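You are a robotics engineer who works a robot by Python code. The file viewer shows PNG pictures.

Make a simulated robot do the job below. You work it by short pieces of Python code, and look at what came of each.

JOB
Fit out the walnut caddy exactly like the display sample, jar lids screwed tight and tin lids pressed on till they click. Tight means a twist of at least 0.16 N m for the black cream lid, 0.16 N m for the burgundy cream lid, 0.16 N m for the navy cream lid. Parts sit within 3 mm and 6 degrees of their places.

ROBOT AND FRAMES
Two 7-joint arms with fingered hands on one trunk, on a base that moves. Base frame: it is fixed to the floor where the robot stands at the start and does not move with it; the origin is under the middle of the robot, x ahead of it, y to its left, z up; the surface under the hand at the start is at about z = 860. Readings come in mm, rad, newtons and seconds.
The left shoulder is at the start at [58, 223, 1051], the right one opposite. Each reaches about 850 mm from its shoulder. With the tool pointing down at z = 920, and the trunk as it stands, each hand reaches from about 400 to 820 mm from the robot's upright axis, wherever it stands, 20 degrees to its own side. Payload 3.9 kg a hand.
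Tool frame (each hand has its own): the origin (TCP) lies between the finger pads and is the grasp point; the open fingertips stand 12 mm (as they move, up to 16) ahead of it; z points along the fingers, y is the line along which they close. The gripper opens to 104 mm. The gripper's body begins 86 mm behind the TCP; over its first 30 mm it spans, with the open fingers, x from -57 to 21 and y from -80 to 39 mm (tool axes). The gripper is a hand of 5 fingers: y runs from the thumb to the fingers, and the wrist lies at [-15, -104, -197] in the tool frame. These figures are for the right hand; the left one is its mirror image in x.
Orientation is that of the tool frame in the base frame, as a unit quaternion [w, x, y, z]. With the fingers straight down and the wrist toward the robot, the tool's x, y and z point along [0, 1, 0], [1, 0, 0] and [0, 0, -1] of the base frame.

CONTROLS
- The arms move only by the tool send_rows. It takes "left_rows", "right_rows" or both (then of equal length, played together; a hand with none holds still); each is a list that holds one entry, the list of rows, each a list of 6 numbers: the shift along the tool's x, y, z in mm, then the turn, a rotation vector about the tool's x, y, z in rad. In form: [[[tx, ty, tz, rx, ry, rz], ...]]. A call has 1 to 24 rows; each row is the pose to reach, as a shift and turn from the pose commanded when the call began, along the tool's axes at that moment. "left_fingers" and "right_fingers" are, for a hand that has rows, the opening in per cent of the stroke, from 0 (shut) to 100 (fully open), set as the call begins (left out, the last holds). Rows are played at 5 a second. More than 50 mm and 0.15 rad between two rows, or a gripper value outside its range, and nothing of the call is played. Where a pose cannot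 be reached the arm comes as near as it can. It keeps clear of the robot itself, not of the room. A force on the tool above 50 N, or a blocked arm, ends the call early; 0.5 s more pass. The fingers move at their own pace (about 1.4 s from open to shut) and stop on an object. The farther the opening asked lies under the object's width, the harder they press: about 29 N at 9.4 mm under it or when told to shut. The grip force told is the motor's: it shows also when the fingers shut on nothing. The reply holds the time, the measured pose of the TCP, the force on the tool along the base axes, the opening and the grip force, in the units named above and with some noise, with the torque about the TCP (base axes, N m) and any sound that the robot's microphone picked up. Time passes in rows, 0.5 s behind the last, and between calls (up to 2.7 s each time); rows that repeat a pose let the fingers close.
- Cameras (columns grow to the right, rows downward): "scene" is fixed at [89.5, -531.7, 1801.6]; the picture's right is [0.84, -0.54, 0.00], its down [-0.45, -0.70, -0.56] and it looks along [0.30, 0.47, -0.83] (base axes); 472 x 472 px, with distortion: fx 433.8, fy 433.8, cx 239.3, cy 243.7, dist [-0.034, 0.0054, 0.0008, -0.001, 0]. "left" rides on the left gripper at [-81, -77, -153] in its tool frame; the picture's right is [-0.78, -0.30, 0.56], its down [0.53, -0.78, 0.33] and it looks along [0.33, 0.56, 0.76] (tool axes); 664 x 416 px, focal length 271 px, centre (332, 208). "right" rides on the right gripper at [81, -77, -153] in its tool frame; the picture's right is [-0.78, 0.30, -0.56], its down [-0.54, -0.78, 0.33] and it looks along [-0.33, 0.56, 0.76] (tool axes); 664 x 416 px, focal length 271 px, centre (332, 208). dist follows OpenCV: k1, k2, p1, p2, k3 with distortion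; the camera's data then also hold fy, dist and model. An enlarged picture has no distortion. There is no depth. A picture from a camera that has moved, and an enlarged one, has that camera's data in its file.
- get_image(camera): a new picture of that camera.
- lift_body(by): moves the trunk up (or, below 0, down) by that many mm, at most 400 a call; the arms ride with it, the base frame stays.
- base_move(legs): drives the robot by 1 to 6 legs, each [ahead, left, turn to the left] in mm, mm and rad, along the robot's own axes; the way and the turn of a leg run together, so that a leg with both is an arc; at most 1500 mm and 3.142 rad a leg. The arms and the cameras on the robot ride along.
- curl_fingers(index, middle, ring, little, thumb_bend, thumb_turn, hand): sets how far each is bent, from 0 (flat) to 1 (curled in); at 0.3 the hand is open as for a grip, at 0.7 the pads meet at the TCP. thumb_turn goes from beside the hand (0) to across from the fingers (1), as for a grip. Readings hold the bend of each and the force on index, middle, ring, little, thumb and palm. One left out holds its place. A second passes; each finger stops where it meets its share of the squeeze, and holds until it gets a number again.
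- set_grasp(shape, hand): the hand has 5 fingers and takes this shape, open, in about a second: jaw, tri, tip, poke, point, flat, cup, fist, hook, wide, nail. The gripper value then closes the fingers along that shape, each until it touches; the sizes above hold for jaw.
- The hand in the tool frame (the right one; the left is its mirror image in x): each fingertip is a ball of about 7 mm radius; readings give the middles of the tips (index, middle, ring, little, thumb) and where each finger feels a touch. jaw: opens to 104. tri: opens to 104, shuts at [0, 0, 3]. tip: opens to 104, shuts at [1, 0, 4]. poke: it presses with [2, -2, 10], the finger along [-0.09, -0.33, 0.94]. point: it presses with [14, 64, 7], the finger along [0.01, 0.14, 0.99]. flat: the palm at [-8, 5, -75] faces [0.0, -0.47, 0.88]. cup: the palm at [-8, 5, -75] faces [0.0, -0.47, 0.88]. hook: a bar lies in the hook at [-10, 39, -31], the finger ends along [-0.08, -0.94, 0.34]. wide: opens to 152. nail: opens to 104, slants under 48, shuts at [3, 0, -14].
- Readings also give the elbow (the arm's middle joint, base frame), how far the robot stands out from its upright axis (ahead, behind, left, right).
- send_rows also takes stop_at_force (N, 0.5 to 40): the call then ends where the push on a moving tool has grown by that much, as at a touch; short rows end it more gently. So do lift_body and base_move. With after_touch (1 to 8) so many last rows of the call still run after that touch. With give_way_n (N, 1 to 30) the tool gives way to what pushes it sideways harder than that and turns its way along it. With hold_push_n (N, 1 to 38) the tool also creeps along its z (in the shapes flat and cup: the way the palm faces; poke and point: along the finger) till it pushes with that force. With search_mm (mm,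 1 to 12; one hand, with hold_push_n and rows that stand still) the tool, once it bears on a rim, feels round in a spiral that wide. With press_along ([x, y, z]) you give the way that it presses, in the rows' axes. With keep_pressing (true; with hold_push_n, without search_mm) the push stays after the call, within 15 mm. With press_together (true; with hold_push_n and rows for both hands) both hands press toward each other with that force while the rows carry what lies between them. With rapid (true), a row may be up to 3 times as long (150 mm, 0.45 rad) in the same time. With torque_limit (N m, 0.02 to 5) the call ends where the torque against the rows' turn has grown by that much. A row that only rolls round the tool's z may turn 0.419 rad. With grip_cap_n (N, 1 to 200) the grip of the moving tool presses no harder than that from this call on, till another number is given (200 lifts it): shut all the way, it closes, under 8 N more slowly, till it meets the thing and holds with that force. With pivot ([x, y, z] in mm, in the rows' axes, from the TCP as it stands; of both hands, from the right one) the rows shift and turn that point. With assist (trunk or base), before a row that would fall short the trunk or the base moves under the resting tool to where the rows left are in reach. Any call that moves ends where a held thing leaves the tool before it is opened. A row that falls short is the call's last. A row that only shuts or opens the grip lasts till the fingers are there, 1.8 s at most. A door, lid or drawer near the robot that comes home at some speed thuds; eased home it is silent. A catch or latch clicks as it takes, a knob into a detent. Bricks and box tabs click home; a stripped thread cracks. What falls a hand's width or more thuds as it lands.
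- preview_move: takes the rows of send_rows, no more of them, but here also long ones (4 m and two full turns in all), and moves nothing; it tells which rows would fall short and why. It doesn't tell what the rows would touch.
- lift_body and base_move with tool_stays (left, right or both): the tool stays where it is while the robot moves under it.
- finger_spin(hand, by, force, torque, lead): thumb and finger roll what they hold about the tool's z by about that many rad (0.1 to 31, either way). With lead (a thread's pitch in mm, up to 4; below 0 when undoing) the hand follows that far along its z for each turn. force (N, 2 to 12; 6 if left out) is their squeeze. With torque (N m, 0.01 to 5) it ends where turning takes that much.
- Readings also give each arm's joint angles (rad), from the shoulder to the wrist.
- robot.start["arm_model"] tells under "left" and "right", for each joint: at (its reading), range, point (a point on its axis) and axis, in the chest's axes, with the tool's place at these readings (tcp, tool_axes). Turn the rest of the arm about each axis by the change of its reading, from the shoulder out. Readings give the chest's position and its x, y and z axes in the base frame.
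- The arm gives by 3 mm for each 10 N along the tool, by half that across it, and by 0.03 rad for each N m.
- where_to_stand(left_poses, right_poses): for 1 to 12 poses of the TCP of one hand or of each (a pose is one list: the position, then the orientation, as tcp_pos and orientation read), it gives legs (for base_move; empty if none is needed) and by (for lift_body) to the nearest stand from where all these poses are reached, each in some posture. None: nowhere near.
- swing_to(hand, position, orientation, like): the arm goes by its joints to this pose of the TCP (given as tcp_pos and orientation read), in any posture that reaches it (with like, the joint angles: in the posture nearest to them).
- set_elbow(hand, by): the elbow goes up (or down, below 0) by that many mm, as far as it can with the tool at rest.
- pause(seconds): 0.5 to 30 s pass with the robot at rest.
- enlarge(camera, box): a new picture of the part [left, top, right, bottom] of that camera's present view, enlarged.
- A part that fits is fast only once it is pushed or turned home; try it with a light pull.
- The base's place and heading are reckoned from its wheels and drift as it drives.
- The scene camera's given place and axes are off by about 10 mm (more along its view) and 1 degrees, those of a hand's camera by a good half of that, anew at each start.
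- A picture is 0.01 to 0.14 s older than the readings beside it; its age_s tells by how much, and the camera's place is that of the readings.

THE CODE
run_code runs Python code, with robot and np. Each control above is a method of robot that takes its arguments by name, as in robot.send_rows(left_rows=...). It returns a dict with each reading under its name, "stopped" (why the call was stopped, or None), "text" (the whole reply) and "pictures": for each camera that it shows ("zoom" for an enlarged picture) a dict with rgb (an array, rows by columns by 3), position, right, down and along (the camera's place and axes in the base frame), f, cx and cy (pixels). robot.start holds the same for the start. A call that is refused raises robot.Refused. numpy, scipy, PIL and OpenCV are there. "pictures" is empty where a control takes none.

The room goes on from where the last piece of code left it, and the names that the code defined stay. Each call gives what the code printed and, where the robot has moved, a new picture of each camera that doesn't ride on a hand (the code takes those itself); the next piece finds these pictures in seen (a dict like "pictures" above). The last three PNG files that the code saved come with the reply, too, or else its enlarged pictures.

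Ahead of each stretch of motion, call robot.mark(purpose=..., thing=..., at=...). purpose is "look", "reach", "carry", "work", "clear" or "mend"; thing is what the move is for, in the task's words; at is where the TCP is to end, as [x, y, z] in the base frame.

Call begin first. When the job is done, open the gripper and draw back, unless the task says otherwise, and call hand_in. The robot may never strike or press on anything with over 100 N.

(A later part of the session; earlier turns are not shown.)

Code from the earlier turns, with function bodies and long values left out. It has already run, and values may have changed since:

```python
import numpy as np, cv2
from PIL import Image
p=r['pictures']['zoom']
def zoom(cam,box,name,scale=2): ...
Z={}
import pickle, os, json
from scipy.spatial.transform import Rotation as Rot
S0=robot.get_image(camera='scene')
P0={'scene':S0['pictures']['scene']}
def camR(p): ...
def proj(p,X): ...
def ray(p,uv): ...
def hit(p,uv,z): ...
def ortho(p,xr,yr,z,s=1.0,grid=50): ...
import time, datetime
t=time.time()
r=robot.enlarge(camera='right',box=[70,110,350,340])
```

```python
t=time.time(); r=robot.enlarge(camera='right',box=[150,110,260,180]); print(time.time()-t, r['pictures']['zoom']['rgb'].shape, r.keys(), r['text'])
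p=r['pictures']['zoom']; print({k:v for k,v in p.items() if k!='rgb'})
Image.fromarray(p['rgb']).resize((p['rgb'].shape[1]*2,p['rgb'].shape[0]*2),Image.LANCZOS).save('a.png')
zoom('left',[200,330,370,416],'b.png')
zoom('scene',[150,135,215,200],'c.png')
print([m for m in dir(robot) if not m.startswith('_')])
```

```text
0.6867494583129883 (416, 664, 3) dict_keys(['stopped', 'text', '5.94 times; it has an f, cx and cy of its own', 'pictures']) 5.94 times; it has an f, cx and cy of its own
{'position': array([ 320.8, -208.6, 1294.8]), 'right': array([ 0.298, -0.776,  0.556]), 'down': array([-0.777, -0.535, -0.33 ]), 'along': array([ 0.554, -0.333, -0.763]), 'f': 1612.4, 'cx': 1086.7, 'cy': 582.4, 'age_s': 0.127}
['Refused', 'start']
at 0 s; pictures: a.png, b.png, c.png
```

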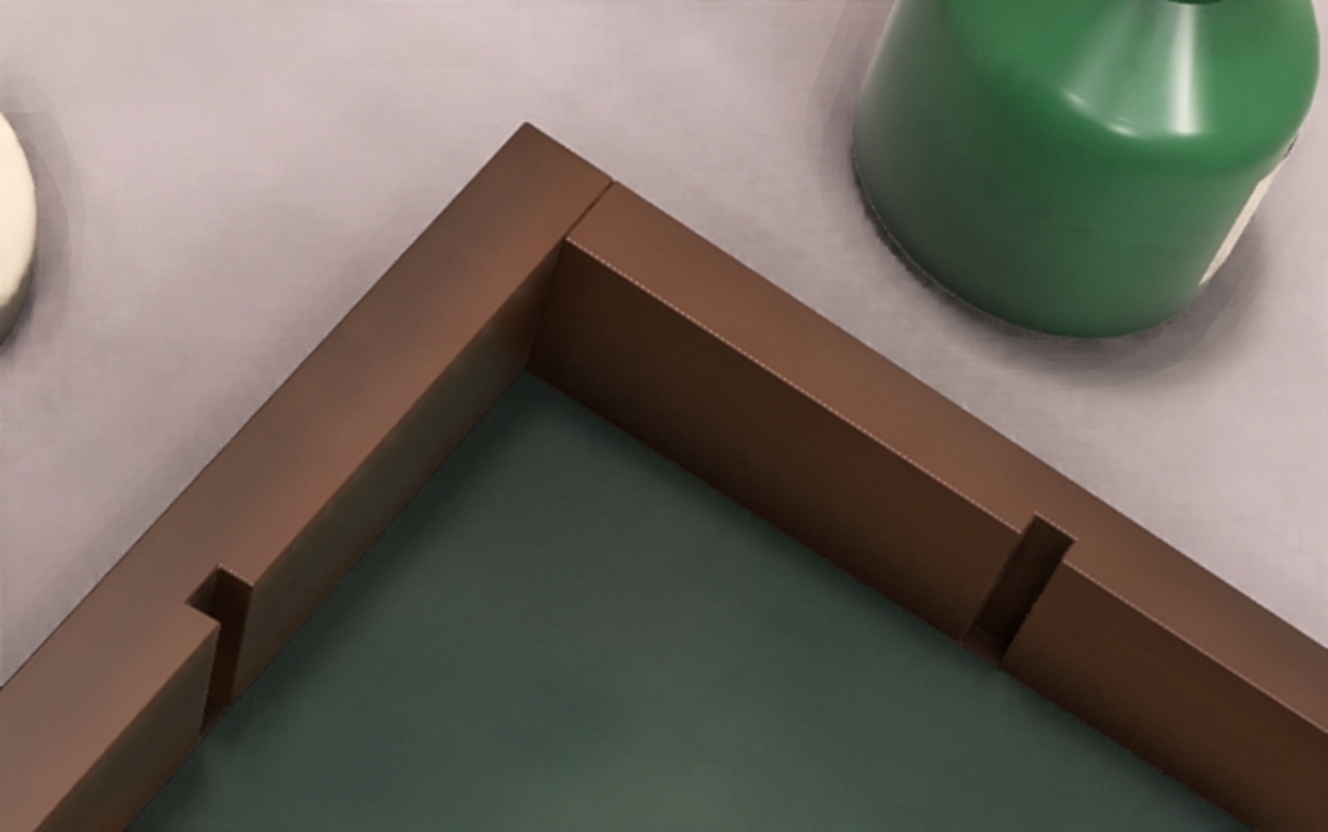

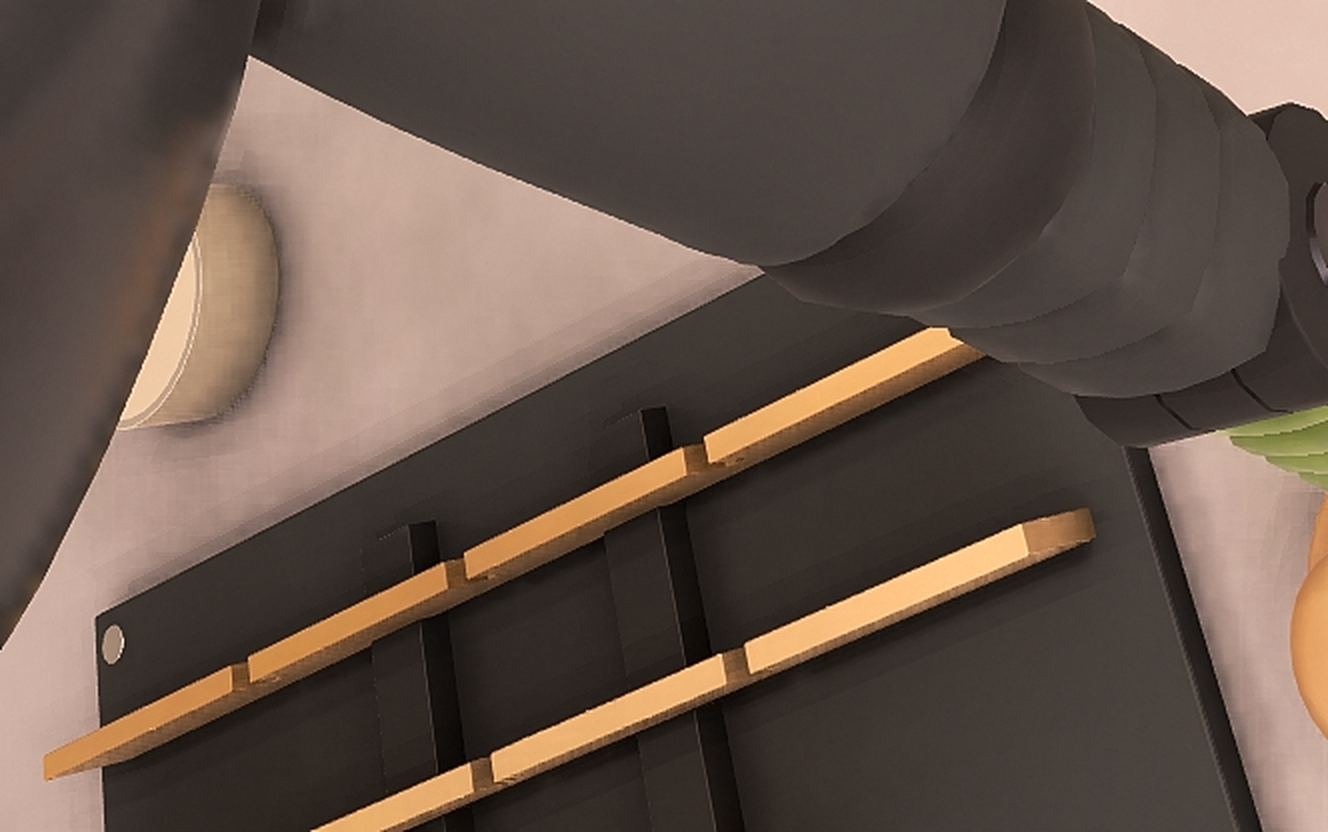

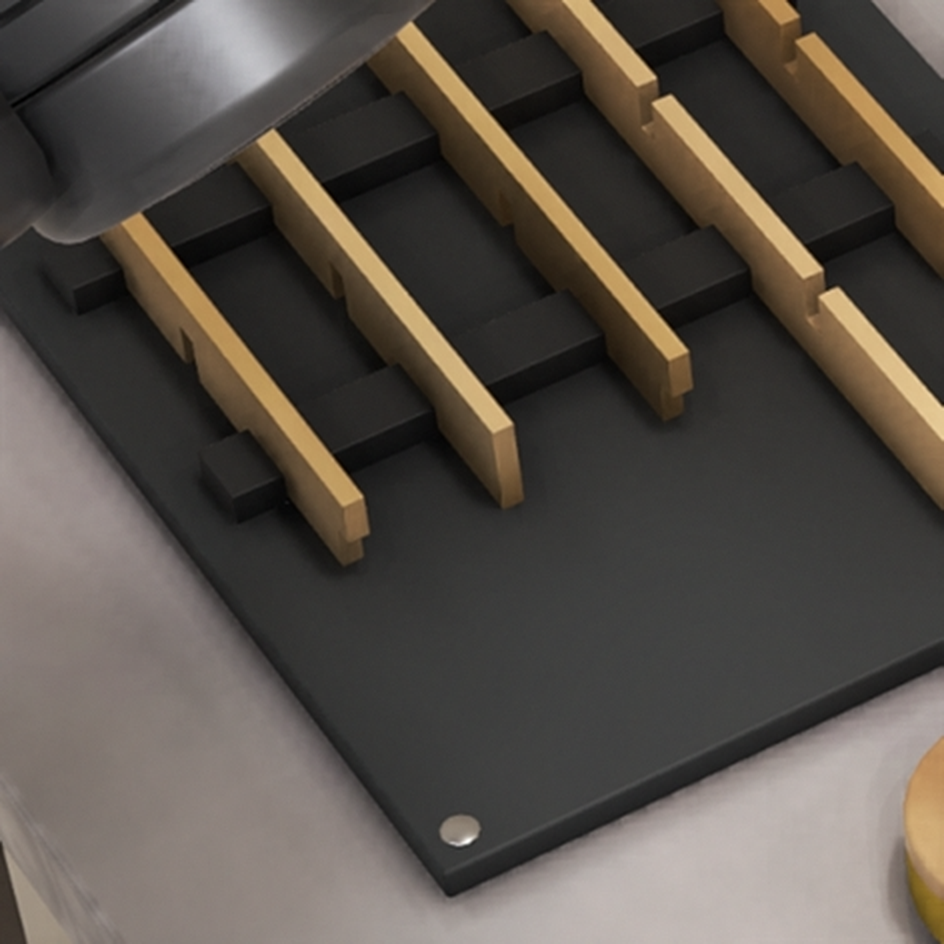

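```python
VIEWS={}
STAND=0
LAST=dict(robot.start)
def qR(q): return Rot.from_quat([q[1],q[2],q[3],q[0]]).as_matrix()
def Rq(R):
    q=Rot.from_matrix(R).as_quat(); return [float(q[3]),float(q[0]),float(q[1]),float(q[2])]
def snap(cam,name,pts=None,k=4,margin=8,box=None):
    """mosaic of enlarged tiles; pts: 3D points (reading frame) whose bbox is covered"""
    b=robot.get_image(camera=cam)['pictures'][cam]
    H,W=b['rgb'].shape[:2]
    f=b['f']*k; cx=b['cx']*k-0.5; cy=b['cy']*k-0.5
    # background from plain picture
    u,v=np.meshgrid(np.arange(W*k,dtype=np.float32),np.arange(H*k,dtype=np.float32))
    x=(u-cx)/f; y=(v-cy)/f
    if b.get('dist') is not None:
        k1,k2,p1,p2,k3=b['dist']; r2=x*x+y*y; ff=1+k1*r2+k2*r2*r2
        x,y=x*ff+2*p1*x*y+p2*(r2+2*x*x), y*ff+p1*(r2+2*y*y)+2*p2*x*y
    can=cv2.remap(np.ascontiguousarray(b['rgb']),(x*b['f']+b['cx']-0.5).astype(np.float32),(y*b['f']+b['cy']-0.5).astype(np.float32),cv2.INTER_CUBIC)
    can=(can*0.7).astype(np.uint8); mask=np.zeros(can.shape[:2],bool)
    if box is None:
        if pts is None: box=[0,0,W,H]
        else:
            uv=proj(b,np.array(pts,float)); box=[max(0,uv[:,0].min()-margin),max(0,uv[:,1].min()-margin),min(W,uv[:,0].max()+margin),min(H,uv[:,1].max()+margin)]
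    tw,th=W/k,H/k; ov=0.9 if cam=='scene' else 0.96
    nx=max(1,int(np.ceil((box[2]-box[0]-tw)/(tw*ov)))+1); ny=max(1,int(np.ceil((box[3]-box[1]-th)/(th*ov)))+1)
    cxs=np.linspace(box[0]+tw/2,box[2]-tw/2,nx) if nx>1 else [(box[0]+box[2])/2]
    cys=np.linspace(box[1]+th/2,box[3]-th/2,ny) if ny>1 else [(box[1]+box[3])/2]
    for a in cxs:
        for c in cys:
            a_=min(max(a,tw/2),W-tw/2); c_=min(max(c,th/2),H-th/2)
            p=robot.enlarge(camera=cam,box=[int(round(a_-tw/2)),int(round(c_-th/2)),int(round(a_+tw/2)),int(round(c_+th/2))])['pictures']['zoom']
            s=f/p['f']; M=np.array([[s,0,cx-s*(p['cx']-0.5)],[0,s,cy-s*(p['cy']-0.5)]])
            w=cv2.warpAffine(np.ascontiguousarray(p['rgb']),M,(W*k,H*k),flags=cv2.INTER_CUBIC,borderMode=cv2.BORDER_REPLICATE)
            m=cv2.warpAffine(np.ones(p['rgb'].shape[:2],np.uint8),M,(W*k,H*k),flags=cv2.INTER_NEAREST)>0
            can[m]=w[m]; mask|=m
    V=dict(cam=cam,name=name,position=np.array(b['position'],float),right=b['right'],down=b['down'],along=b['along'],f=f,cx=cx,cy=cy,rgb=can,mask=mask,stand=STAND,
           rd={k_:v_ for k_,v_ in LAST.items() if k_ not in('pictures','text','arm_model')})
    VIEWS[name]=V
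    return V
def show(V,fn,box=None,maxw=1400):
    im=V['rgb'] if isinstance(V,dict) else V
    if box is not None: im=im[int(box[1]):int(box[3]),int(box[0]):int(box[2])]
    s=min(maxw/im.shape[1],1000/im.shape[0])
    Image.fromarray(np.ascontiguousarray(im)).resize((int(im.shape[1]*s),int(im.shape[0]*s)),Image.LANCZOS).save(fn)
    return s
t=time.time()
snap('scene','s0',k=6,box=[120,60,450,440]); print(time.time()-t)
snap('left','l0',k=4); print(time.time()-t)
snap('right','r0',k=4); print(time.time()-t)
show(VIEWS['s0'],'a.png');show(VIEWS['l0'],'b.png');show(VIEWS['r0'],'c.png')
```

```text
43.113420724868774
72.53492712974548
102.19307565689087
at 0 s; pictures: a.png, b.png, c.png
```

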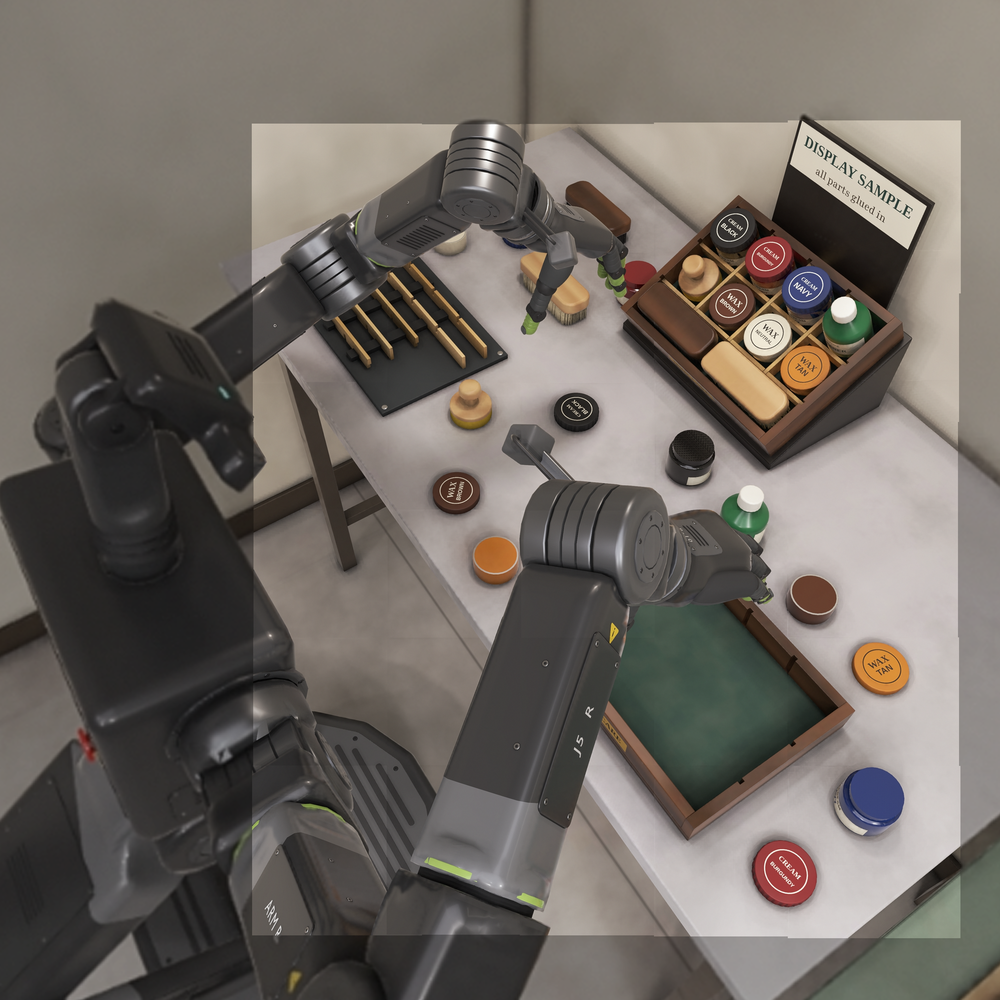

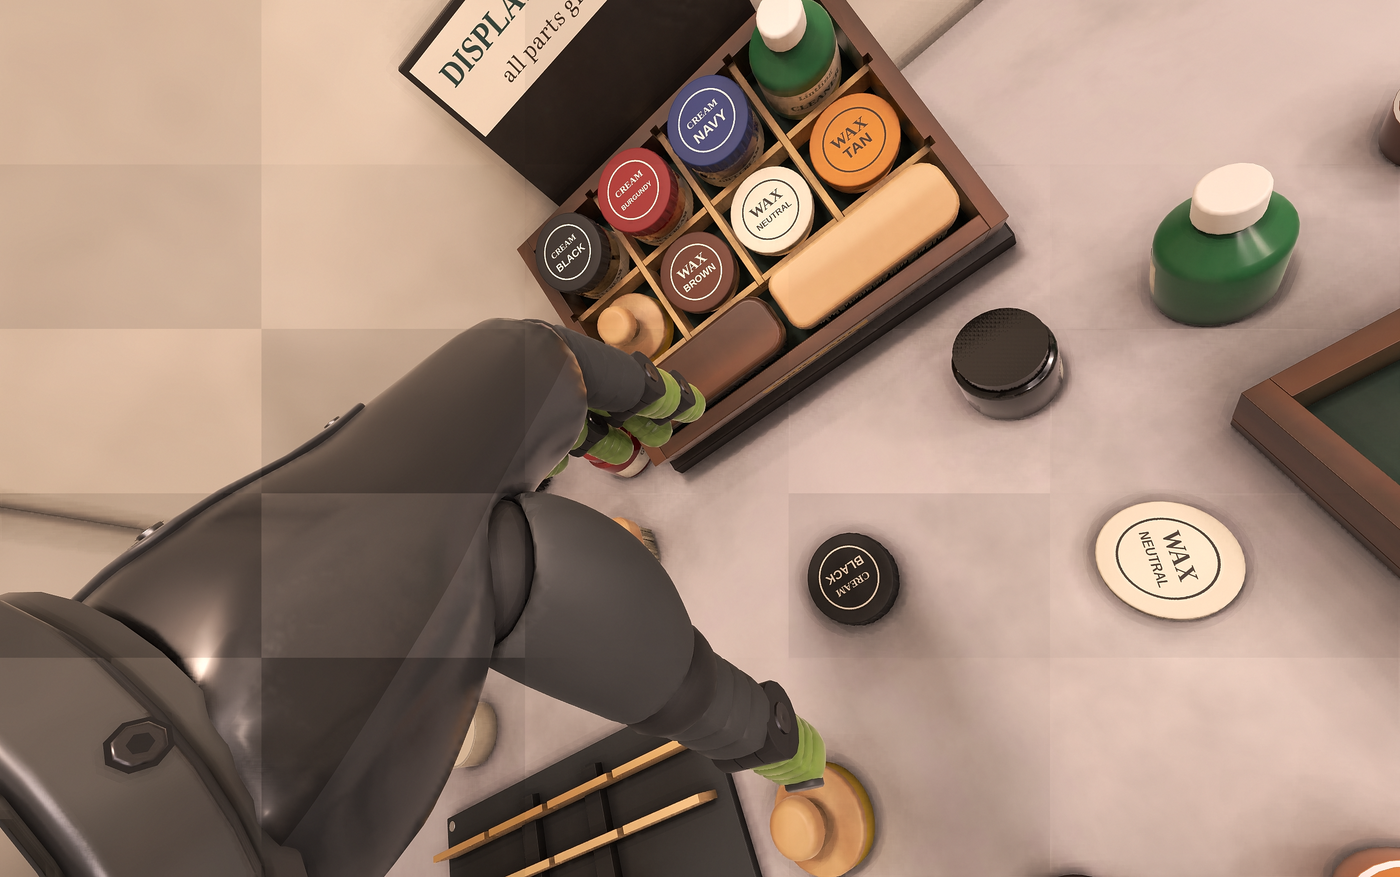

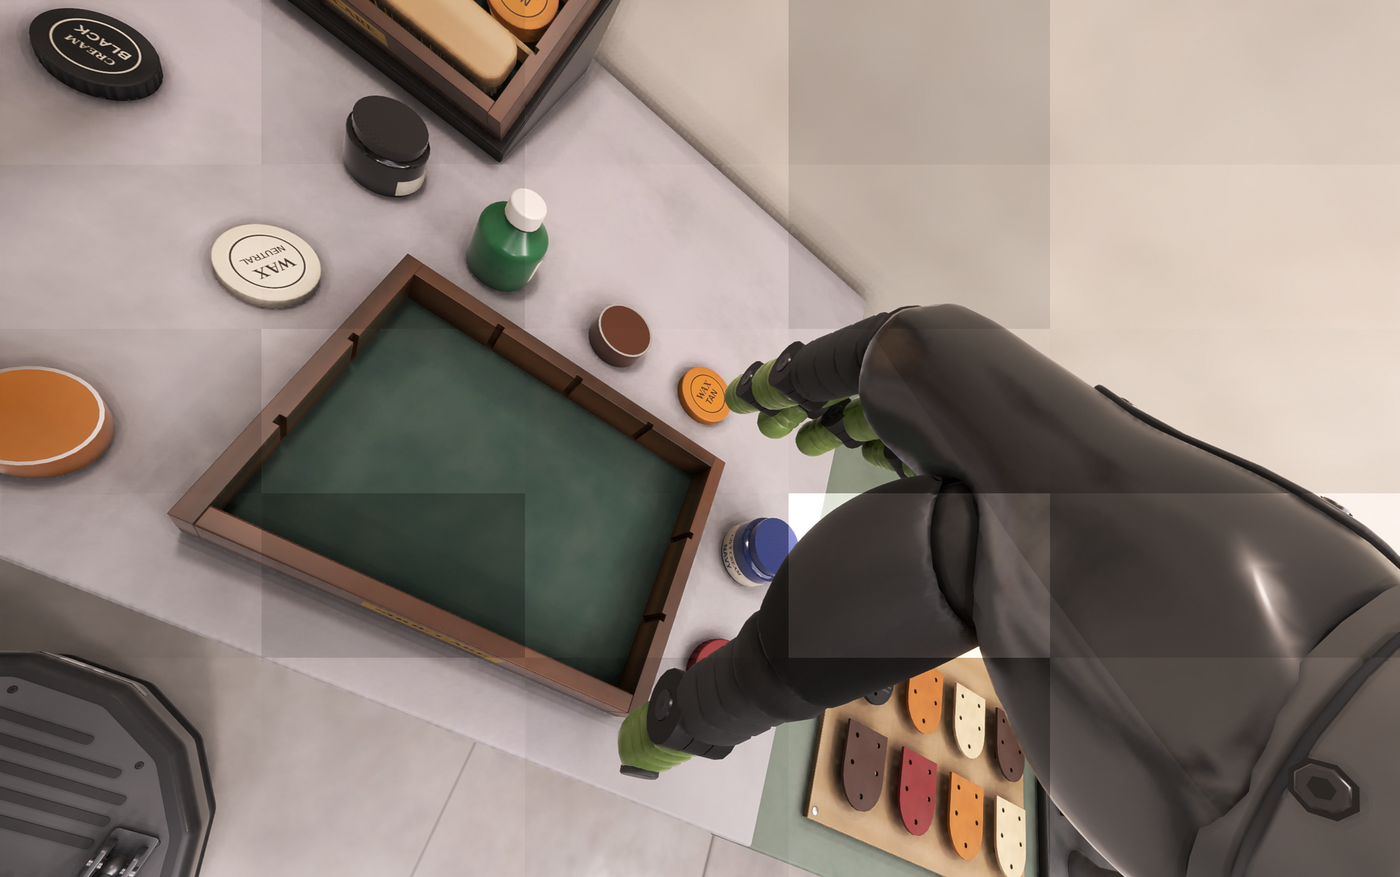

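```python
AM=robot.start['arm_model']
def rod(a,t):
    K=np.array([[0,-a[2],a[1]],[a[2],0,-a[0]],[-a[1],a[0],0]]); return np.eye(3)+np.sin(t)*K+(1-np.cos(t))*K@K
class Arm:
    def __init__(s,h):
        m=AM[h]; s.h=h; s.q0=np.array(m['at']); s.lim=np.array(m['range']); s.P=np.array(m['point']); s.A=np.array(m['axis']); s.A/=np.linalg.norm(s.A,axis=1)[:,None]
        s.t=np.array(m['tcp']); M=np.array(m['tool_axes']).T; u,_,vt=np.linalg.svd(M); s.R=u@vt
    def fk(s,q):
        R=np.eye(3); t=np.zeros(3); ps=[]; ax=[]
        for i in range(7):
            ps.append(R@s.P[i]+t); ax.append(R@s.A[i])
            Ri=rod(s.A[i],q[i]-s.q0[i]); t=R@(s.P[i]-Ri@s.P[i])+t; R=R@Ri
        return R@s.t+t,R@s.R,np.array(ps),np.array(ax)
    def ik(s,p,R,q,margin=0.03,it=60,center=0.0):
        q=np.array(q,float); lo=s.lim[:,0]+margin; hi=s.lim[:,1]-margin; q=np.clip(q,lo,hi)
        for k in range(it):
            t,Rc,ps,ax=s.fk(q)
            e=np.r_[(p-t)/300,Rot.from_matrix(R@Rc.T).as_rotvec()]
            if np.linalg.norm(e)<1e-3: break
            J=np.r_[np.cross(ax,t-ps).T/300,ax.T]
            free=np.ones(7,bool)
            for _ in range(3):
                Jf=J*free; dq=Jf.T@np.linalg.solve(Jf@Jf.T+1e-3*np.eye(6),e)
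                bad=((q<=lo+1e-6)&(dq<0))|((q>=hi-1e-6)&(dq>0))
                if not (bad&free).any(): break
                free&=~bad
            n=np.abs(dq).max()
            if n>0.4: dq*=0.4/n
            q=np.clip(q+dq,lo,hi)
        return q,np.linalg.norm(e)
ARM={h:Arm(h) for h in('left','right')}
def Rz(a): 
    c,s=np.cos(a),np.sin(a); return np.array([[c,-s,0],[s,c,0],[0,0,1.]])
DOWN=np.array([[0,1,0],[1,0,0],[0,0,-1.]])
def Rd(deg): return Rz(np.radians(deg))@DOWN
def chest(rd=None):
    rd=rd or LAST
    M=np.array(rd['chest axes']).T; u,_,vt=np.linalg.svd(M); return np.array(rd['chest position']),u@vt
cp,cR=chest()
for h in ARM:
    t,R,ps,ax=ARM[h].fk(LAST[h+'_joint angles']); print(h,cp+cR@t,(cp+ps@cR.T).round(0).tolist())
rng=np.random.default_rng(0)
def reach(h,p,R,base=(0,0,0),dz=0,tries=6,q0=None):
    c=np.array([base[0],base[1],0])+Rz(base[2])@cp+[0,0,dz]; Rc=Rz(base[2])@cR
    A=ARM[h]; pl=Rc.T@(np.array(p)-c); Rl=Rc.T@R
    seeds=[q0] if q0 is not None else []
    seeds+=[np.array([1.2,1.0,-0.3,1.5,1.2,-1.5,0.8]),np.array([0.3,1.6,0.5,1.7,2.0,-1.2,0.7])]
    for k in range(tries):
        q=seeds[k] if k<len(seeds) else rng.uniform(A.lim[:,0],A.lim[:,1])
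        q,e=A.ik(pl,Rl,q)
        if e<2e-3: return q
    return None
def yawmap(h,p,base=(0,0,0),dz=0):
    s='';q=None
    for a in range(-180,180,15):
        r=reach(h,p,Rd(a),base,dz,q0=q); q=r if r is not None else q
        s+=('#' if r is not None else '.')+('|' if (a+15)%90==0 else '')
    return s
print('yaw -180|-90|0|90')
t=time.time()
for h,p in [('left',(550,390,890)),('left',(405,390,890)),('left',(490,-260,890)),('left',(490,-100,890)),('left',(490,100,890)),('right',(490,-260,890)),('right',(490,-60,890)),('right',(670,-60,910))]:
    print(h,p,yawmap(h,p),yawmap(h,p,dz=100))
print(time.time()-t)
```

```text
left [ 564.745   81.071 1094.302] [[58.0, 153.0, 1050.0], [58.0, 223.0, 1050.0], [153.0, 249.0, 1055.0], [376.0, 297.0, 1081.0], [416.0, 237.0, 1148.0], [460.0, 96.0, 1291.0], [493.0, 96.0, 1248.0]]
right [ 395.54  -288.2   1142.597] [[58.0, -154.0, 1050.0], [58.0, -223.0, 1050.0], [51.0, -300.0, 1112.0], [50.0, -471.0, 1266.0], [130.0, -425.0, 1300.0], [291.0, -303.0, 1340.0], [324.0, -303.0, 1296.0]]
yaw -180|-90|0|90
left (550, 390, 890) ...###|######|######|######| ######|######|######|######|
left (405, 390, 890) ######|######|######|######| ######|######|######|######|
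left (490, -260, 890) ......|#####.|......|......| ......|#####.|......|......|
left (490, -100, 890) .#####|######|######|......| .#####|######|######|......|
left (490, 100, 890) ######|######|######|######| .#####|######|######|##...#|
right (490, -260, 890) ######|######|######|######| ###.##|######|######|######|
right (490, -60, 890) ..####|######|######|######| ######|######|######|######|
right (670, -60, 910) ......|.#####|######|#.....| ......|.#####|######|#.....|
33.543519496917725
at 0 s; pictures: none, as the robot has not moved
```

```python
from scipy.ndimage import map_coordinates, gaussian_filter1d
PAR={}; PRI={}
def setp(n,v,sig=None):
    PAR[n]=np.array(v,float); PRI[n]=(np.array(v,float),np.broadcast_to(np.array(1e3 if sig is None else sig,float),np.shape(v)).copy())
setp('c_scene',np.zeros(7),[10,10,15,17,17,17,3]); setp('c_left',np.zeros(7),[5,5,5,9,9,9,1]); setp('c_right',np.zeros(7),[5,5,5,9,9,9,1])  # mm, mrad, permille f
setp('st0',np.zeros(3),[1e-3]*3)
def rv(v):
    t=np.linalg.norm(v); return np.eye(3) if t<1e-12 else rod(np.array(v)/t,t)
def st_tf(k,P=PAR):
    s=P['st%d'%k]; R=Rz(s[2]/1000); c=np.array([500.,0,0]); return R,c-R@c+[s[0],s[1],0]   # world = R@read + t
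def vkeys(V):
    if V['cam']=='scene': return ['c_scene']
    n='v_'+V['name']
    if n not in PAR: setp(n,np.zeros(6),[.25,.25,.25,.7,.7,.7])
    return ['c_'+V['cam'],'st%d'%V['stand'],n]
def ccam(V,P=PAR):
    if 'R0' not in V: V['R0']=camR(V)
    R=V['R0']; p=V['position']; c=P['c_'+V['cam']]
    p=p+R@c[:3]; R=R@rv(c[3:6]/1000)
    if V['cam']!='scene':
        n=P.get('v_'+V['name'])
        if n is not None: p=p+n[:3]; R=rv(n[3:]/1000)@R
        Rs,ts=st_tf(V['stand'],P); p=Rs@p+ts; R=Rs@R
    return p,R,V['f']*(1+c[6]/1000)
def vproj(V,X,P=PAR):
    p,R,f=ccam(V,P); Y=(np.asarray(X,float)-p)@R
    return np.stack([f*Y[...,0]/Y[...,2]+V['cx'],f*Y[...,1]/Y[...,2]+V['cy']],-1)
def vray(V,uv):
    p,R,f=ccam(V); uv=np.asarray(uv,float)
    d=np.stack([(uv[...,0]-V['cx'])/f,(uv[...,1]-V['cy'])/f,np.ones(uv.shape[:-1])],-1)@R.T
    return p,d/np.linalg.norm(d,axis=-1,keepdims=True)
def vhit(V,uv,z):
    p,d=vray(V,uv); return p+d*((z-p[2])/d[...,2])[...,None]
def vortho(V,xr,yr,z,s=3.0,grid=10,lab=20):
    xs=xr[1]-(np.arange(int((xr[1]-xr[0])*s)))/s; ys=yr[1]-(np.arange(int((yr[1]-yr[0])*s)))/s
    Xg,Yg=np.meshgrid(xs,ys,indexing='ij')
    uv=vproj(V,np.stack([Xg,Yg,np.full_like(Xg,z)],-1)).astype(np.float32)
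    im=cv2.remap(V['rgb'],uv[...,0],uv[...,1],cv2.INTER_CUBIC)
    if grid:
        for x in range(int(np.ceil(xr[0]/grid))*grid,int(xr[1]),grid):
            r=int(round((xr[1]-x)*s))
            if x%lab==0: cv2.putText(im,str(x),(2,r+4),0,0.4,(255,255,0),1)
            for y in range(int(np.ceil(yr[0]/grid))*grid,int(yr[1]),grid):
                c=int(round((yr[1]-y)*s))
                if 0<=r<im.shape[0] and 0<=c<im.shape[1]: im[max(r-1,0):r+2,c]=(0,255,255); im[r,max(c-1,0):c+2]=(0,255,255)
        for y in range(int(np.ceil(yr[0]/lab))*lab,int(yr[1]),lab):
            cv2.putText(im,str(y),(int(round((yr[1]-y)*s))-14,12),0,0.4,(255,255,0),1)
    return im
# models: MOD[name]=(keys, fn(P,V)->(X Nx3, T Nx3), kind array)
MOD={}; OBS={}
def seg(a,b,n,m=0.08):
    a=np.array(a,float); b=np.array(b,float); t=np.linspace(m,1-m,n)[:,None]; return a+(b-a)*t,np.tile((b-a)/np.linalg.norm(b-a),(n,1))
def cat(L): return np.concatenate([l[0] for l in L]),np.concatenate([l[1] for l in L])
def circ(c,r,n=48,R=None):
    a=np.arange(n)*2*np.pi/n; X=np.stack([np.cos(a),np.sin(a),0*a],1); T=np.stack([-np.sin(a),np.cos(a),0*a],1)
    if R is not None: X=X@R.T; T=T@R.T
    return np.array(c)+r*X,T
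def measure(vn,mn,w=8,thr=4.0,avg=2,sig=1.0):
    V=VIEWS[vn]; keys,fn,kind=MOD[mn]; vkeys(V); X,T=fn(PAR,V)
    uv=vproj(V,X); t=vproj(V,X+0.1*T)-uv; t/=np.linalg.norm(t,axis=1)[:,None]+1e-12; n=np.stack([-t[:,1],t[:,0]],1)
    H,W=V['mask'].shape; p,R,f=ccam(V); ok=(uv[:,0]>w+8)&(uv[:,0]<W-w-8)&(uv[:,1]>w+8)&(uv[:,1]<H-w-8)&((X-p)@R[:,2]>0)&np.isfinite(uv).all(1)
    idx=np.where(ok)[0]; idx=idx[V['mask'][uv[idx,1].astype(int),uv[idx,0].astype(int)]]
    if 'occ' in V: idx=idx[~V['occ'][uv[idx,1].astype(int),uv[idx,0].astype(int)]]
    if len(idx)==0: OBS.pop((vn,mn),None); return 0
    s=np.arange(-w-6,w+6.01,0.5); a=np.arange(-avg,avg+1)
    G=uv[idx,None,None,:]+s[None,:,None,None]*n[idx,None,None,:]+a[None,None,:,None]*t[idx,None,None,:]
    G=G.reshape(len(idx),-1,2).astype(np.float32)
    I=cv2.remap(V['rgb'],G[...,0],G[...,1],cv2.INTER_LINEAR).astype(float).reshape(len(idx),len(s),len(a),3).mean(2)
    if kind=='edge': r=np.linalg.norm(gaussian_filter1d(I,2*sig,axis=1,order=1),axis=2)*2
    else: r=gaussian_filter1d(I.mean(2),3*sig,axis=1,order=2)*8*(1 if kind=='dark' else -1)
    wt=np.exp(-0.5*(s/(w*0.9))**2)*(np.abs(s)<=w)
    pk=np.zeros_like(r,bool); pk[:,1:-1]=(r[:,1:-1]>=r[:,:-2])&(r[:,1:-1]>r[:,2:])
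    j=np.argmax(r*wt*pk,1); j=np.clip(j,1,len(s)-2); ii=np.arange(len(idx)); y0,y1,y2=r[ii,j-1],r[ii,j],r[ii,j+1]
    d=s[j]+0.5*np.clip(0.5*(y0-y2)/(y0-2*y1+y2-1e-9),-1,1); g=(y1>thr)&(np.abs(s[j])<=w)
    if g.sum()==0: OBS.pop((vn,mn),None); return 0
    OBS[(vn,mn)]=dict(idx=idx[g],uv=uv[idx[g]]+d[g,None]*n[idx[g]],n=n[idx[g]],sig=1.0)
    return int(g.sum())
def click(vn,mn,i,uv,sig=3.0):
    o=OBS.setdefault((vn,mn),dict(idx=np.zeros(0,int),uv=np.zeros((0,2)),n=np.zeros((0,2)),sig=sig)); vkeys(VIEWS[vn])
    o['idx']=np.r_[o['idx'],i,i]; o['uv']=np.r_[o['uv'],[uv,uv]]; o['n']=np.r_[o['n'],np.eye(2)]
def ores(key,P):
    o=OBS[key]; V=VIEWS[key[0]]; X,_=MOD[key[1]][1](P,V)
    return ((vproj(V,X[o['idx']],P)-o['uv'])*o['n']).sum(1)/o['sig']
EXTRA={}
def solve(free=None,obs=None,it=5,c=1.0,quiet=False,cov=False):
    obs=list(OBS) if obs is None else [k for k in obs if k in OBS]
    deps={k:list(dict.fromkeys(vkeys(VIEWS[k[0]])+list(MOD[k[1]][0]))) for k in obs}
    names=[n for n in PAR if (free is None or n in free) and (any(n in d for d in deps.values()) or any(n in e[0] for e in EXTRA.values()))]
    off={};N=0
    for n in names: off[n]=N; N+=len(PAR[n])
    for _ in range(it):
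        Hh=np.zeros((N,N)); g=np.zeros(N)
        for n in names:
            sl=slice(off[n],off[n]+len(PAR[n])); Hh[sl,sl]+=np.diag(1/PRI[n][1]**2); g[sl]+=(PAR[n]-PRI[n][0])/PRI[n][1]**2
        terms=[(deps[k],(lambda P,k=k:ores(k,P)),True) for k in obs]+[(e[0],e[1],False) for e in EXTRA.values()]
        for dk,fn,rob in terms:
            dk=[n for n in dk if n in off]
            if not dk: continue
            r=fn(PAR); J=[];cols=[]
            for n in dk:
                for i in range(len(PAR[n])):
                    if PRI[n][1][i]<2e-3: continue
                    PAR[n][i]+=0.01; J.append((fn(PAR)-r)/0.01); PAR[n][i]-=0.01; cols.append(off[n]+i)
            if not cols: continue
            J=np.array(J).T; w=1/(1+(r/c)**2) if rob else np.ones(len(r))
            Hh[np.ix_(cols,cols)]+=J.T@(J*w[:,None]); g[cols]+=J.T@(r*w)
        d=-np.linalg.solve(Hh,g)
        for n in names: PAR[n]+=d[off[n]:off[n]+len(PAR[n])]
        if np.abs(d).max()<0.01: break
    C=np.linalg.inv(Hh); SD={n:np.sqrt(np.diag(C)[off[n]:off[n]+len(PAR[n])]) for n in names}
    if not quiet:
        print('; '.join('%s/%s n%d m%.2f'%(k[0],k[1],len(OBS[k]['idx']),np.median(np.abs(ores(k,PAR)))*OBS[k]['sig']) for k in obs))
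    return SD
def overlay(vn,mods,fn=None,pad=40,maxw=1400,obs=True):
    V=VIEWS[vn]; U=[vproj(V,MOD[m][1](PAR,V)[0]) for m in mods]; A=np.concatenate(U); H,W=V['mask'].shape
    A=A[(A[:,0]>0)&(A[:,0]<W)&(A[:,1]>0)&(A[:,1]<H)]
    x0,y0=np.maximum(A.min(0)-pad,0).astype(int); x1,y1=np.minimum(A.max(0)+pad,[W,H]).astype(int)
    s=min(maxw/(x1-x0),1000/(y1-y0),4); im=cv2.resize(V['rgb'][y0:y1,x0:x1],None,fx=s,fy=s,interpolation=cv2.INTER_CUBIC if s>1 else cv2.INTER_AREA)
    for m,u in zip(mods,U):
        if obs and (vn,m) in OBS:
            for q in OBS[(vn,m)]['uv']: cv2.circle(im,tuple(int(v) for v in np.round(((q-[x0,y0]+0.5)*s-0.5)*16)),24,(255,0,255),-1,cv2.LINE_AA,4)
        for q in u:
            if np.isfinite(q).all() and np.abs(q).max()<1e4: cv2.circle(im,tuple(int(v) for v in np.round(((q-[x0,y0]+0.5)*s-0.5)*16)),16,(0,255,0),-1,cv2.LINE_AA,4)
    if fn: Image.fromarray(im).save(fn)
    return im
def point(n,X0):
    setp(n,X0); MOD[n]=([n],lambda P,V,n=n:(P[n][None,:3],np.array([[1.,0,0]])),'edge')
sc={'s0':2.832,'l0':2656/1400,'r0':2656/1400}
CL={'pBL':([600,-115,895],{'r0':(408,254),'l0':(1243,393)}),'pBR':([600,-410,895],{'r0':(725,462),'s0':(855,709)}),
'pblack':([602,102,872],{'s0':(576,409),'l0':(851,578),'r0':(96,47)}),'pneu':([540,-48,868],{'l0':(1172,559),'r0':(265,262)}),
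'ptan':([678,-388,868],{'s0':(881,667),'r0':(706,393)}),'pbt':([670,-282,885],{'s0':(813,596),'r0':(624,329)}),
'pcap':([660,-160,940],{'s0':(751,495),'l0':(1246,183),'r0':(528,203)}),'psc':([760,-110,860],{'s0':(770,469),'l0':(1016,243),'r0':(501,161)}),
'pbj':([670,-52,900],{'s0':(691,446),'l0':(1000,347),'r0':(390,125)}),'pdaub':([485,180,910],{'s0':(469,386),'l0':(797,823)}),
'ptt':([390,-38,885],{'s0':(495,553)}),'pnj':([550,-487,900],{'s0':(875,791),'r0':(775,543)})}
for n,(X0,o) in CL.items():
    point(n,X0)
    for vn,uv in o.items(): click(vn,n,0,np.array(uv)*sc[vn],sig=4)
PRI['psc'][1][2]=2; PRI['ptt'][1][2]=2
sd=solve(it=10,c=2)
for n in PAR: print(n,PAR[n].round(1))
```

```text
r0/pBL n2 m1.12; l0/pBL n2 m0.60; r0/pBR n2 m1.76; s0/pBR n2 m1.40; s0/pblack n2 m1.35; l0/pblack n2 m1.15; r0/pblack n2 m0.17; l0/pneu n2 m0.50; r0/pneu n2 m0.69; s0/ptan n2 m0.05; r0/ptan n2 m0.06; s0/pbt n2 m1.18; r0/pbt n2 m1.32; s0/pcap n2 m1.23; l0/pcap n2 m0.45; r0/pcap n2 m1.84; s0/psc n2 m0.73; l0/psc n2 m1.32; r0/psc n2 m1.37; s0/pbj n2 m1.98; l0/pbj n2 m1.50; r0/pbj n2 m0.50; s0/pdaub n2 m1.04; l0/pdaub n2 m0.63; s0/ptt n2 m0.00; s0/pnj n2 m0.30; r0/pnj n2 m0.39
c_scene [-1.6 -1.5  5.1  1.4  0.1 -0.2  0.2]
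c_left [-3.5 -0.1  1.1  2.2 -5.   0.9  0. ]
c_right [ 1.2  4.1  1.9 -6.8 -0.2 -5.3  0. ]
st0 [0. 0. 0.]
pBL [ 584.2 -117.2  902.9]
v_r0 [-0. -0. -0. -0.  0.  0.]
v_l0 [ 0.  0.  0.  0. -0. -0.]
pBR [ 587.1 -410.5  913. ]
pblack [603.4 103.6 869.6]
pneu [535.2 -51.7 871.7]
ptan [ 668.8 -385.1  874.2]
pbt [ 662.  -281.7  885.4]
pcap [ 653.  -163.6  950. ]
psc [ 760.  -108.4  860.2]
pbj [670.1 -49.6 907.4]
pdaub [487.1 180.  912.2]
ptt [388.1 -38.2 885. ]
pnj [ 542.4 -482.   915.6]
at 0 s; pictures: none, as the robot has not moved
```

```python
Image.fromarray(vortho(VIEWS['r0'],[350,620],[-440,-90],906,s=3.8)).save('a.png')
Image.fromarray(vortho(VIEWS['s0'],[360,620],[220,570],890,s=3.8)).save('b.png')
Image.fromarray(vortho(VIEWS['l0'],[360,620],[220,570],890,s=3.8)).save('c.png')
```

```text
at 0 s; pictures: a.png, b.png, c.png
```

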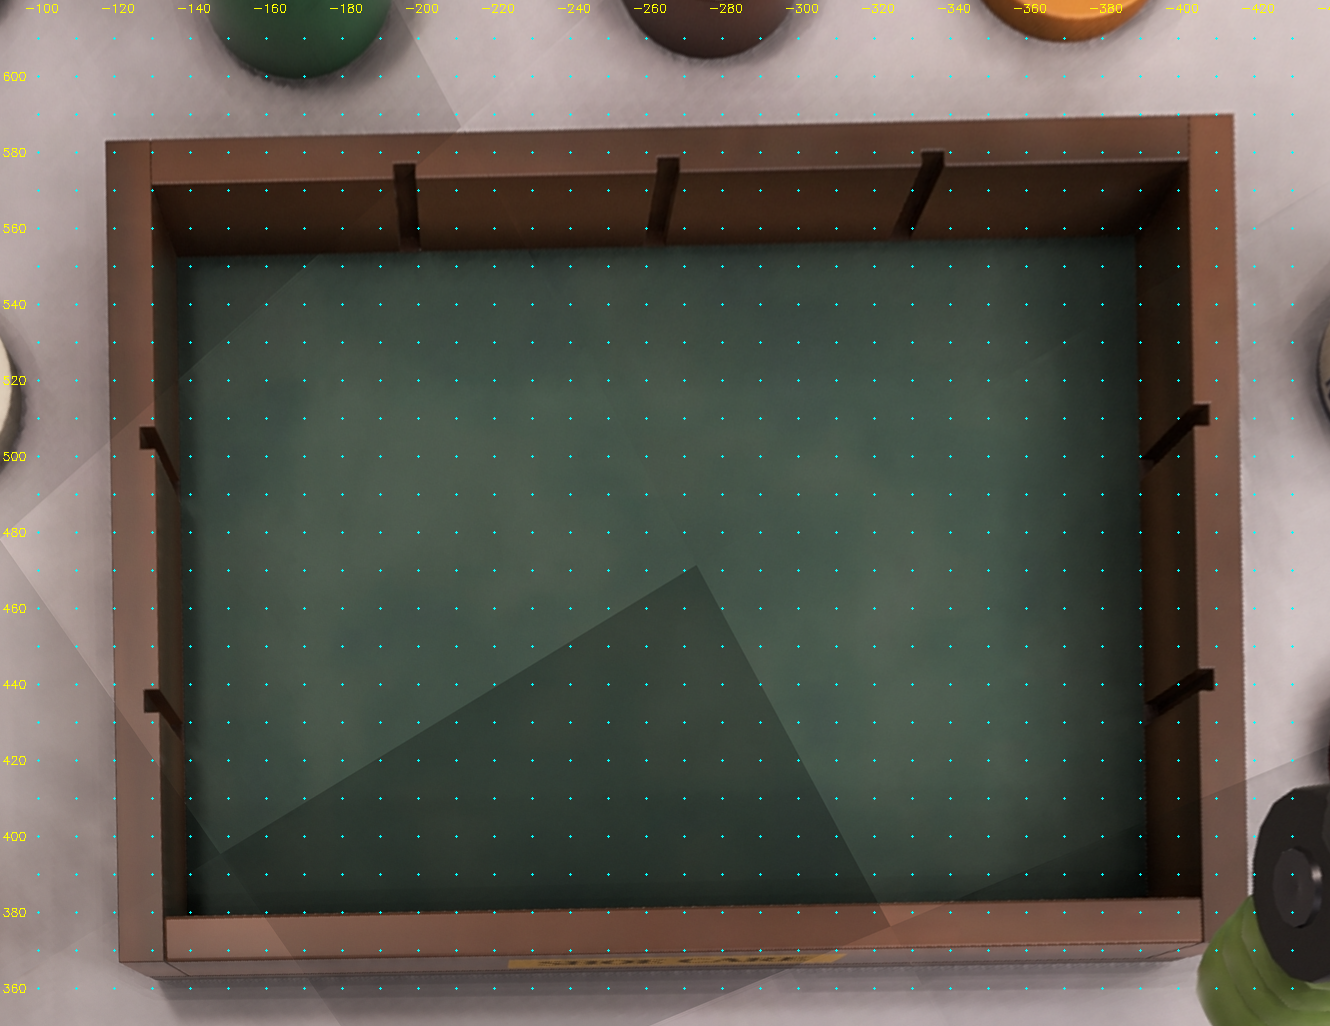

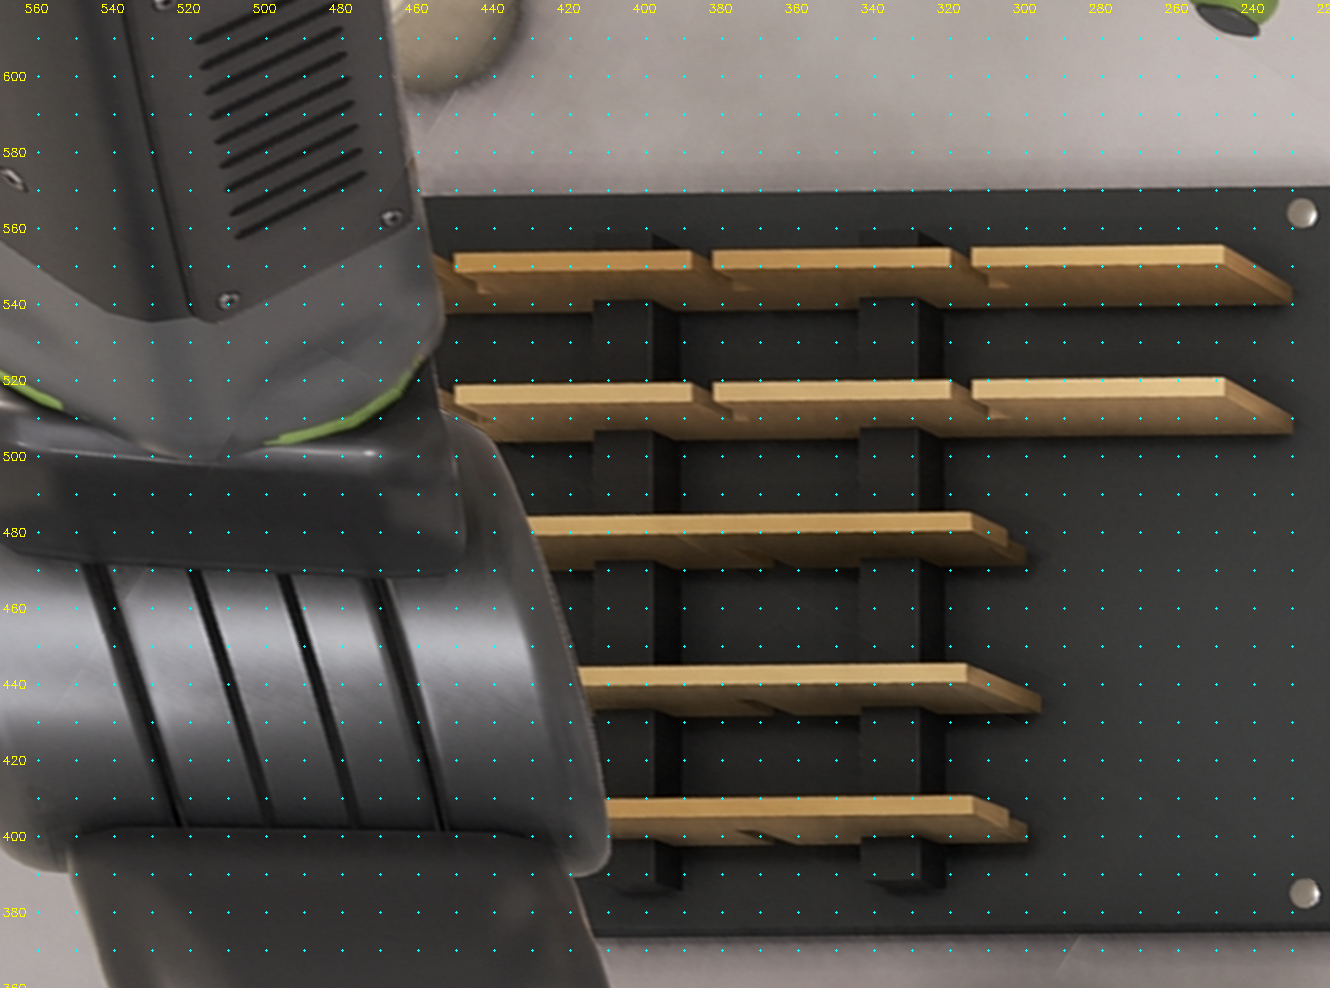

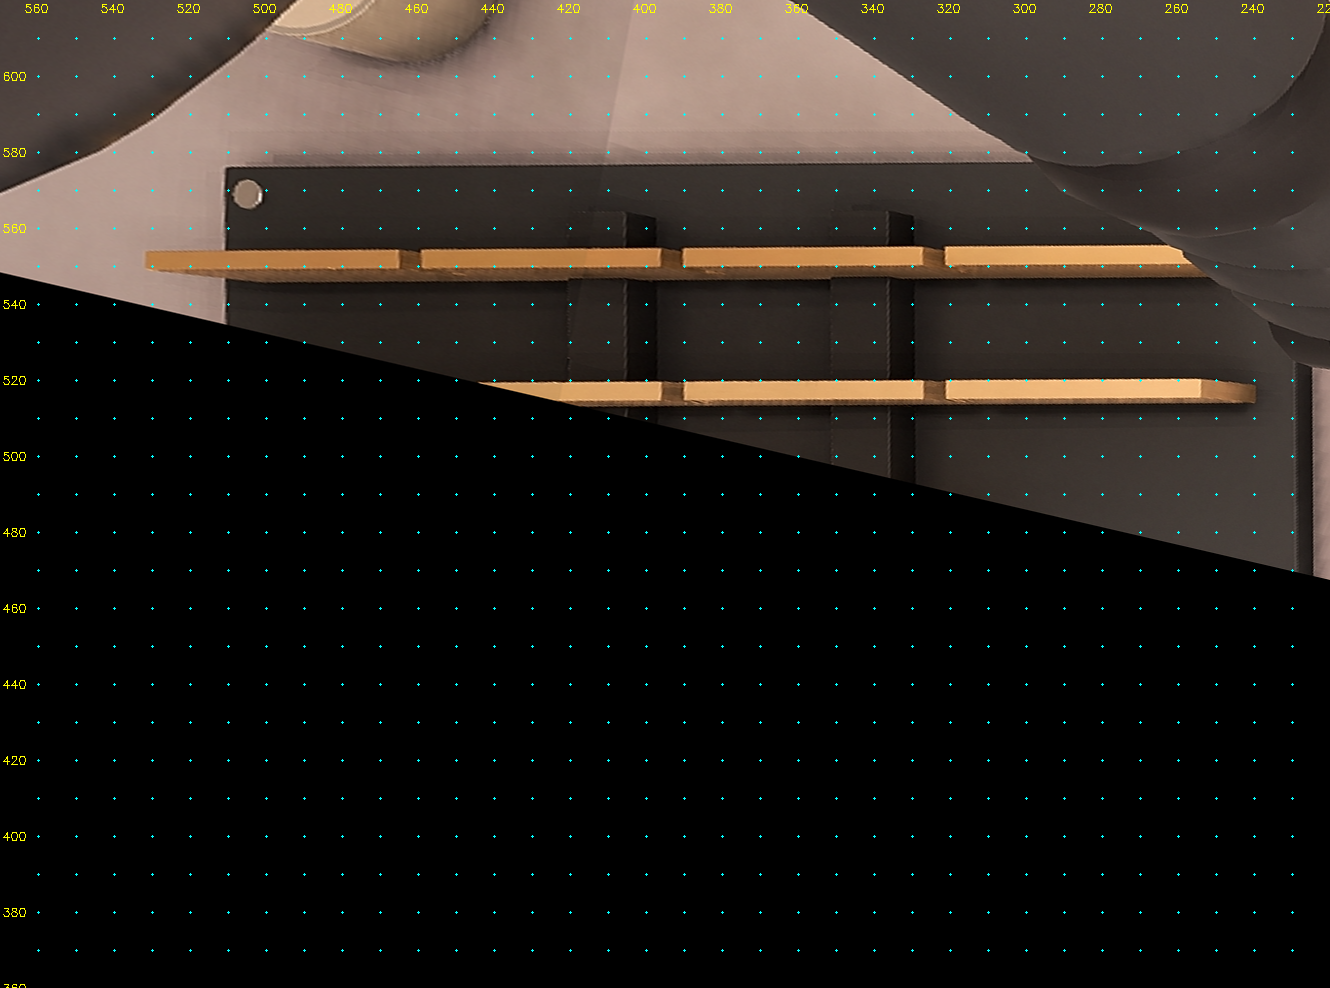

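```python
setp('cad',[478.3,-267.3,19.,906.]) # x,y,yaw mrad,ztop
setp('cads',[108.5,148.3,11.7,28.2,-41.0,69,5.7,3.8,38.]) # Wo,Lo,wall,a1,a2,pitch,slotw,slotd,depth
def cadT(P=PAR,k='cad'):
    c=P[k]; return Rz(c[2]/1000),np.array([c[0],c[1],c[3]])
def m_cad(P,V,k='cad'):
    Wo,Lo,t,a1,a2,b,w,d,dep=P['cads']; Wi,Li=Wo-t,Lo-t; L=[]
    L+=[seg([Wo,-Lo,0],[Wo,Lo,0],24,.02),seg([-Wo,-Lo,0],[-Wo,Lo,0],24,.02),seg([-Wo,Lo,0],[Wo,Lo,0],20,.02),seg([-Wo,-Lo,0],[Wo,-Lo,0],20,.02)]
    L+=[seg([-Wi,-Li,0],[-Wi,Li,0],24,.03)]
    ys=[-Li,-b,0,b,Li]
    for i in range(4): L.append(seg([Wi,ys[i],0],[Wi,ys[i+1],0],6,.12))
    xs=[-Wi,a2,a1,Wi]
    for s in(-1,1):
        for i in range(3): L.append(seg([xs[i],s*Li,0],[xs[i+1],s*Li,0],6,.12))
        for a in(a1,a2):
            L+=[seg([a-w/2,s*Li,0],[a-w/2,s*(Li+d),0],3,.35),seg([a+w/2,s*Li,0],[a+w/2,s*(Li+d),0],3,.35),seg([a-w/2,s*(Li+d),0],[a+w/2,s*(Li+d),0],3,.3)]
    for y in(-b,0,b):
        L+=[seg([Wi,y-w/2,0],[Wi+d,y-w/2,0],3,.35),seg([Wi,y+w/2,0],[Wi+d,y+w/2,0],3,.35),seg([Wi+d,y-w/2,0],[Wi+d,y+w/2,0],3,.3)]
    X,T=cat(L); R,c=cadT(P,k); return X@R.T+c,T@R.T
MOD['cad']=(['cad','cads'],m_cad,'edge')
def m_cadf(P,V):
    Wo,Lo,t,a1,a2,b,w,d,dep=P['cads']; Wi,Li=Wo-t,Lo-t
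    X,T=cat([seg([Wi,-Li,-dep],[Wi,Li,-dep],30,.03),seg([-Wi,-Li,-dep],[Wi,-Li,-dep],14,.2)]); R,c=cadT(P); return X@R.T+c,T@R.T
MOD['cadf']=(['cad','cads'],m_cadf,'edge')
# dividers: top-face outline; local y along length, x thickness, origin top centre
setp('dls',[277.,4.8,69.,5.8,26.]); setp('dss',[140.,26.])  # L,T,pitch,notch,H
def div_long_local(P):
    Ln,T_,b,w,H=P['dls']; e=[-Ln/2,-b-w/2,-b+w/2,-w/2,w/2,b-w/2,b+w/2,Ln/2]; L=[]
    for i in range(0,8,2):
        for s in(-1,1): L.append(seg([s*T_/2,e[i],0],[s*T_/2,e[i+1],0],8,.06))
        for y in e[i:i+2]: L.append(seg([-T_/2,y,0],[T_/2,y,0],3,.35))
    return cat(L)
def div_short_local(P):
    T_=P['dls'][1]; Ln=P['dss'][0]
    return cat([seg([s*T_/2,-Ln/2,0],[s*T_/2,Ln/2,0],20,.03) for s in(-1,1)]+[seg([-T_/2,s*Ln/2,0],[T_/2,s*Ln/2,0],4,.3) for s in(-1,1)])
def mk_div(n,long,p0):
    setp(n,p0,[1e3,1e3,1e3,1e3,1,1]) # x,y,z,yaw,rx,ry (mrad)
    def fn(P,V):
        X,T=(div_long_local if long else div_short_local)(P); p=P[n]; R=Rz(p[3]/1000)@rv([p[4]/1000,p[5]/1000,0]); return X@R.T+p[:3],T@R.T
    MOD[n]=([n,'dls']+([] if long else ['dss']),fn,'edge')
# height of divider tops from two views
for z in (890,894,898):
    print(z,vhit(VIEWS['s0'],vproj(VIEWS['s0'],[518.5,247.7,890]),z),vhit(VIEWS['l0'],vproj(VIEWS['l0'],[518,253.8,890]),z))
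def ringmod(n,p0,rk,r0,kind):
    setp(n,p0)
    if rk not in PAR: setp(rk,[r0])
    MOD[n]=([n,rk],lambda P,V:circ(P[n],P[rk][0],60),kind)
for v in ['r0','s0']: Image.fromarray(vortho(VIEWS[v],[480,720],[-430,150],872,s=2.4)).save(v+'.png')
Image.fromarray(vortho(VIEWS['l0'],[480,720],[-430,150],872,s=2.4)).save('l0.png')
```

```text
890 [518.5 247.7 890. ] [518.  253.8 890. ]
894 [516.614 244.286 894.   ] [517.705 250.992 894.   ]
898 [514.729 240.873 898.   ] [517.409 248.185 898.   ]
at 0 s; pictures: r0.png, s0.png, l0.png
```

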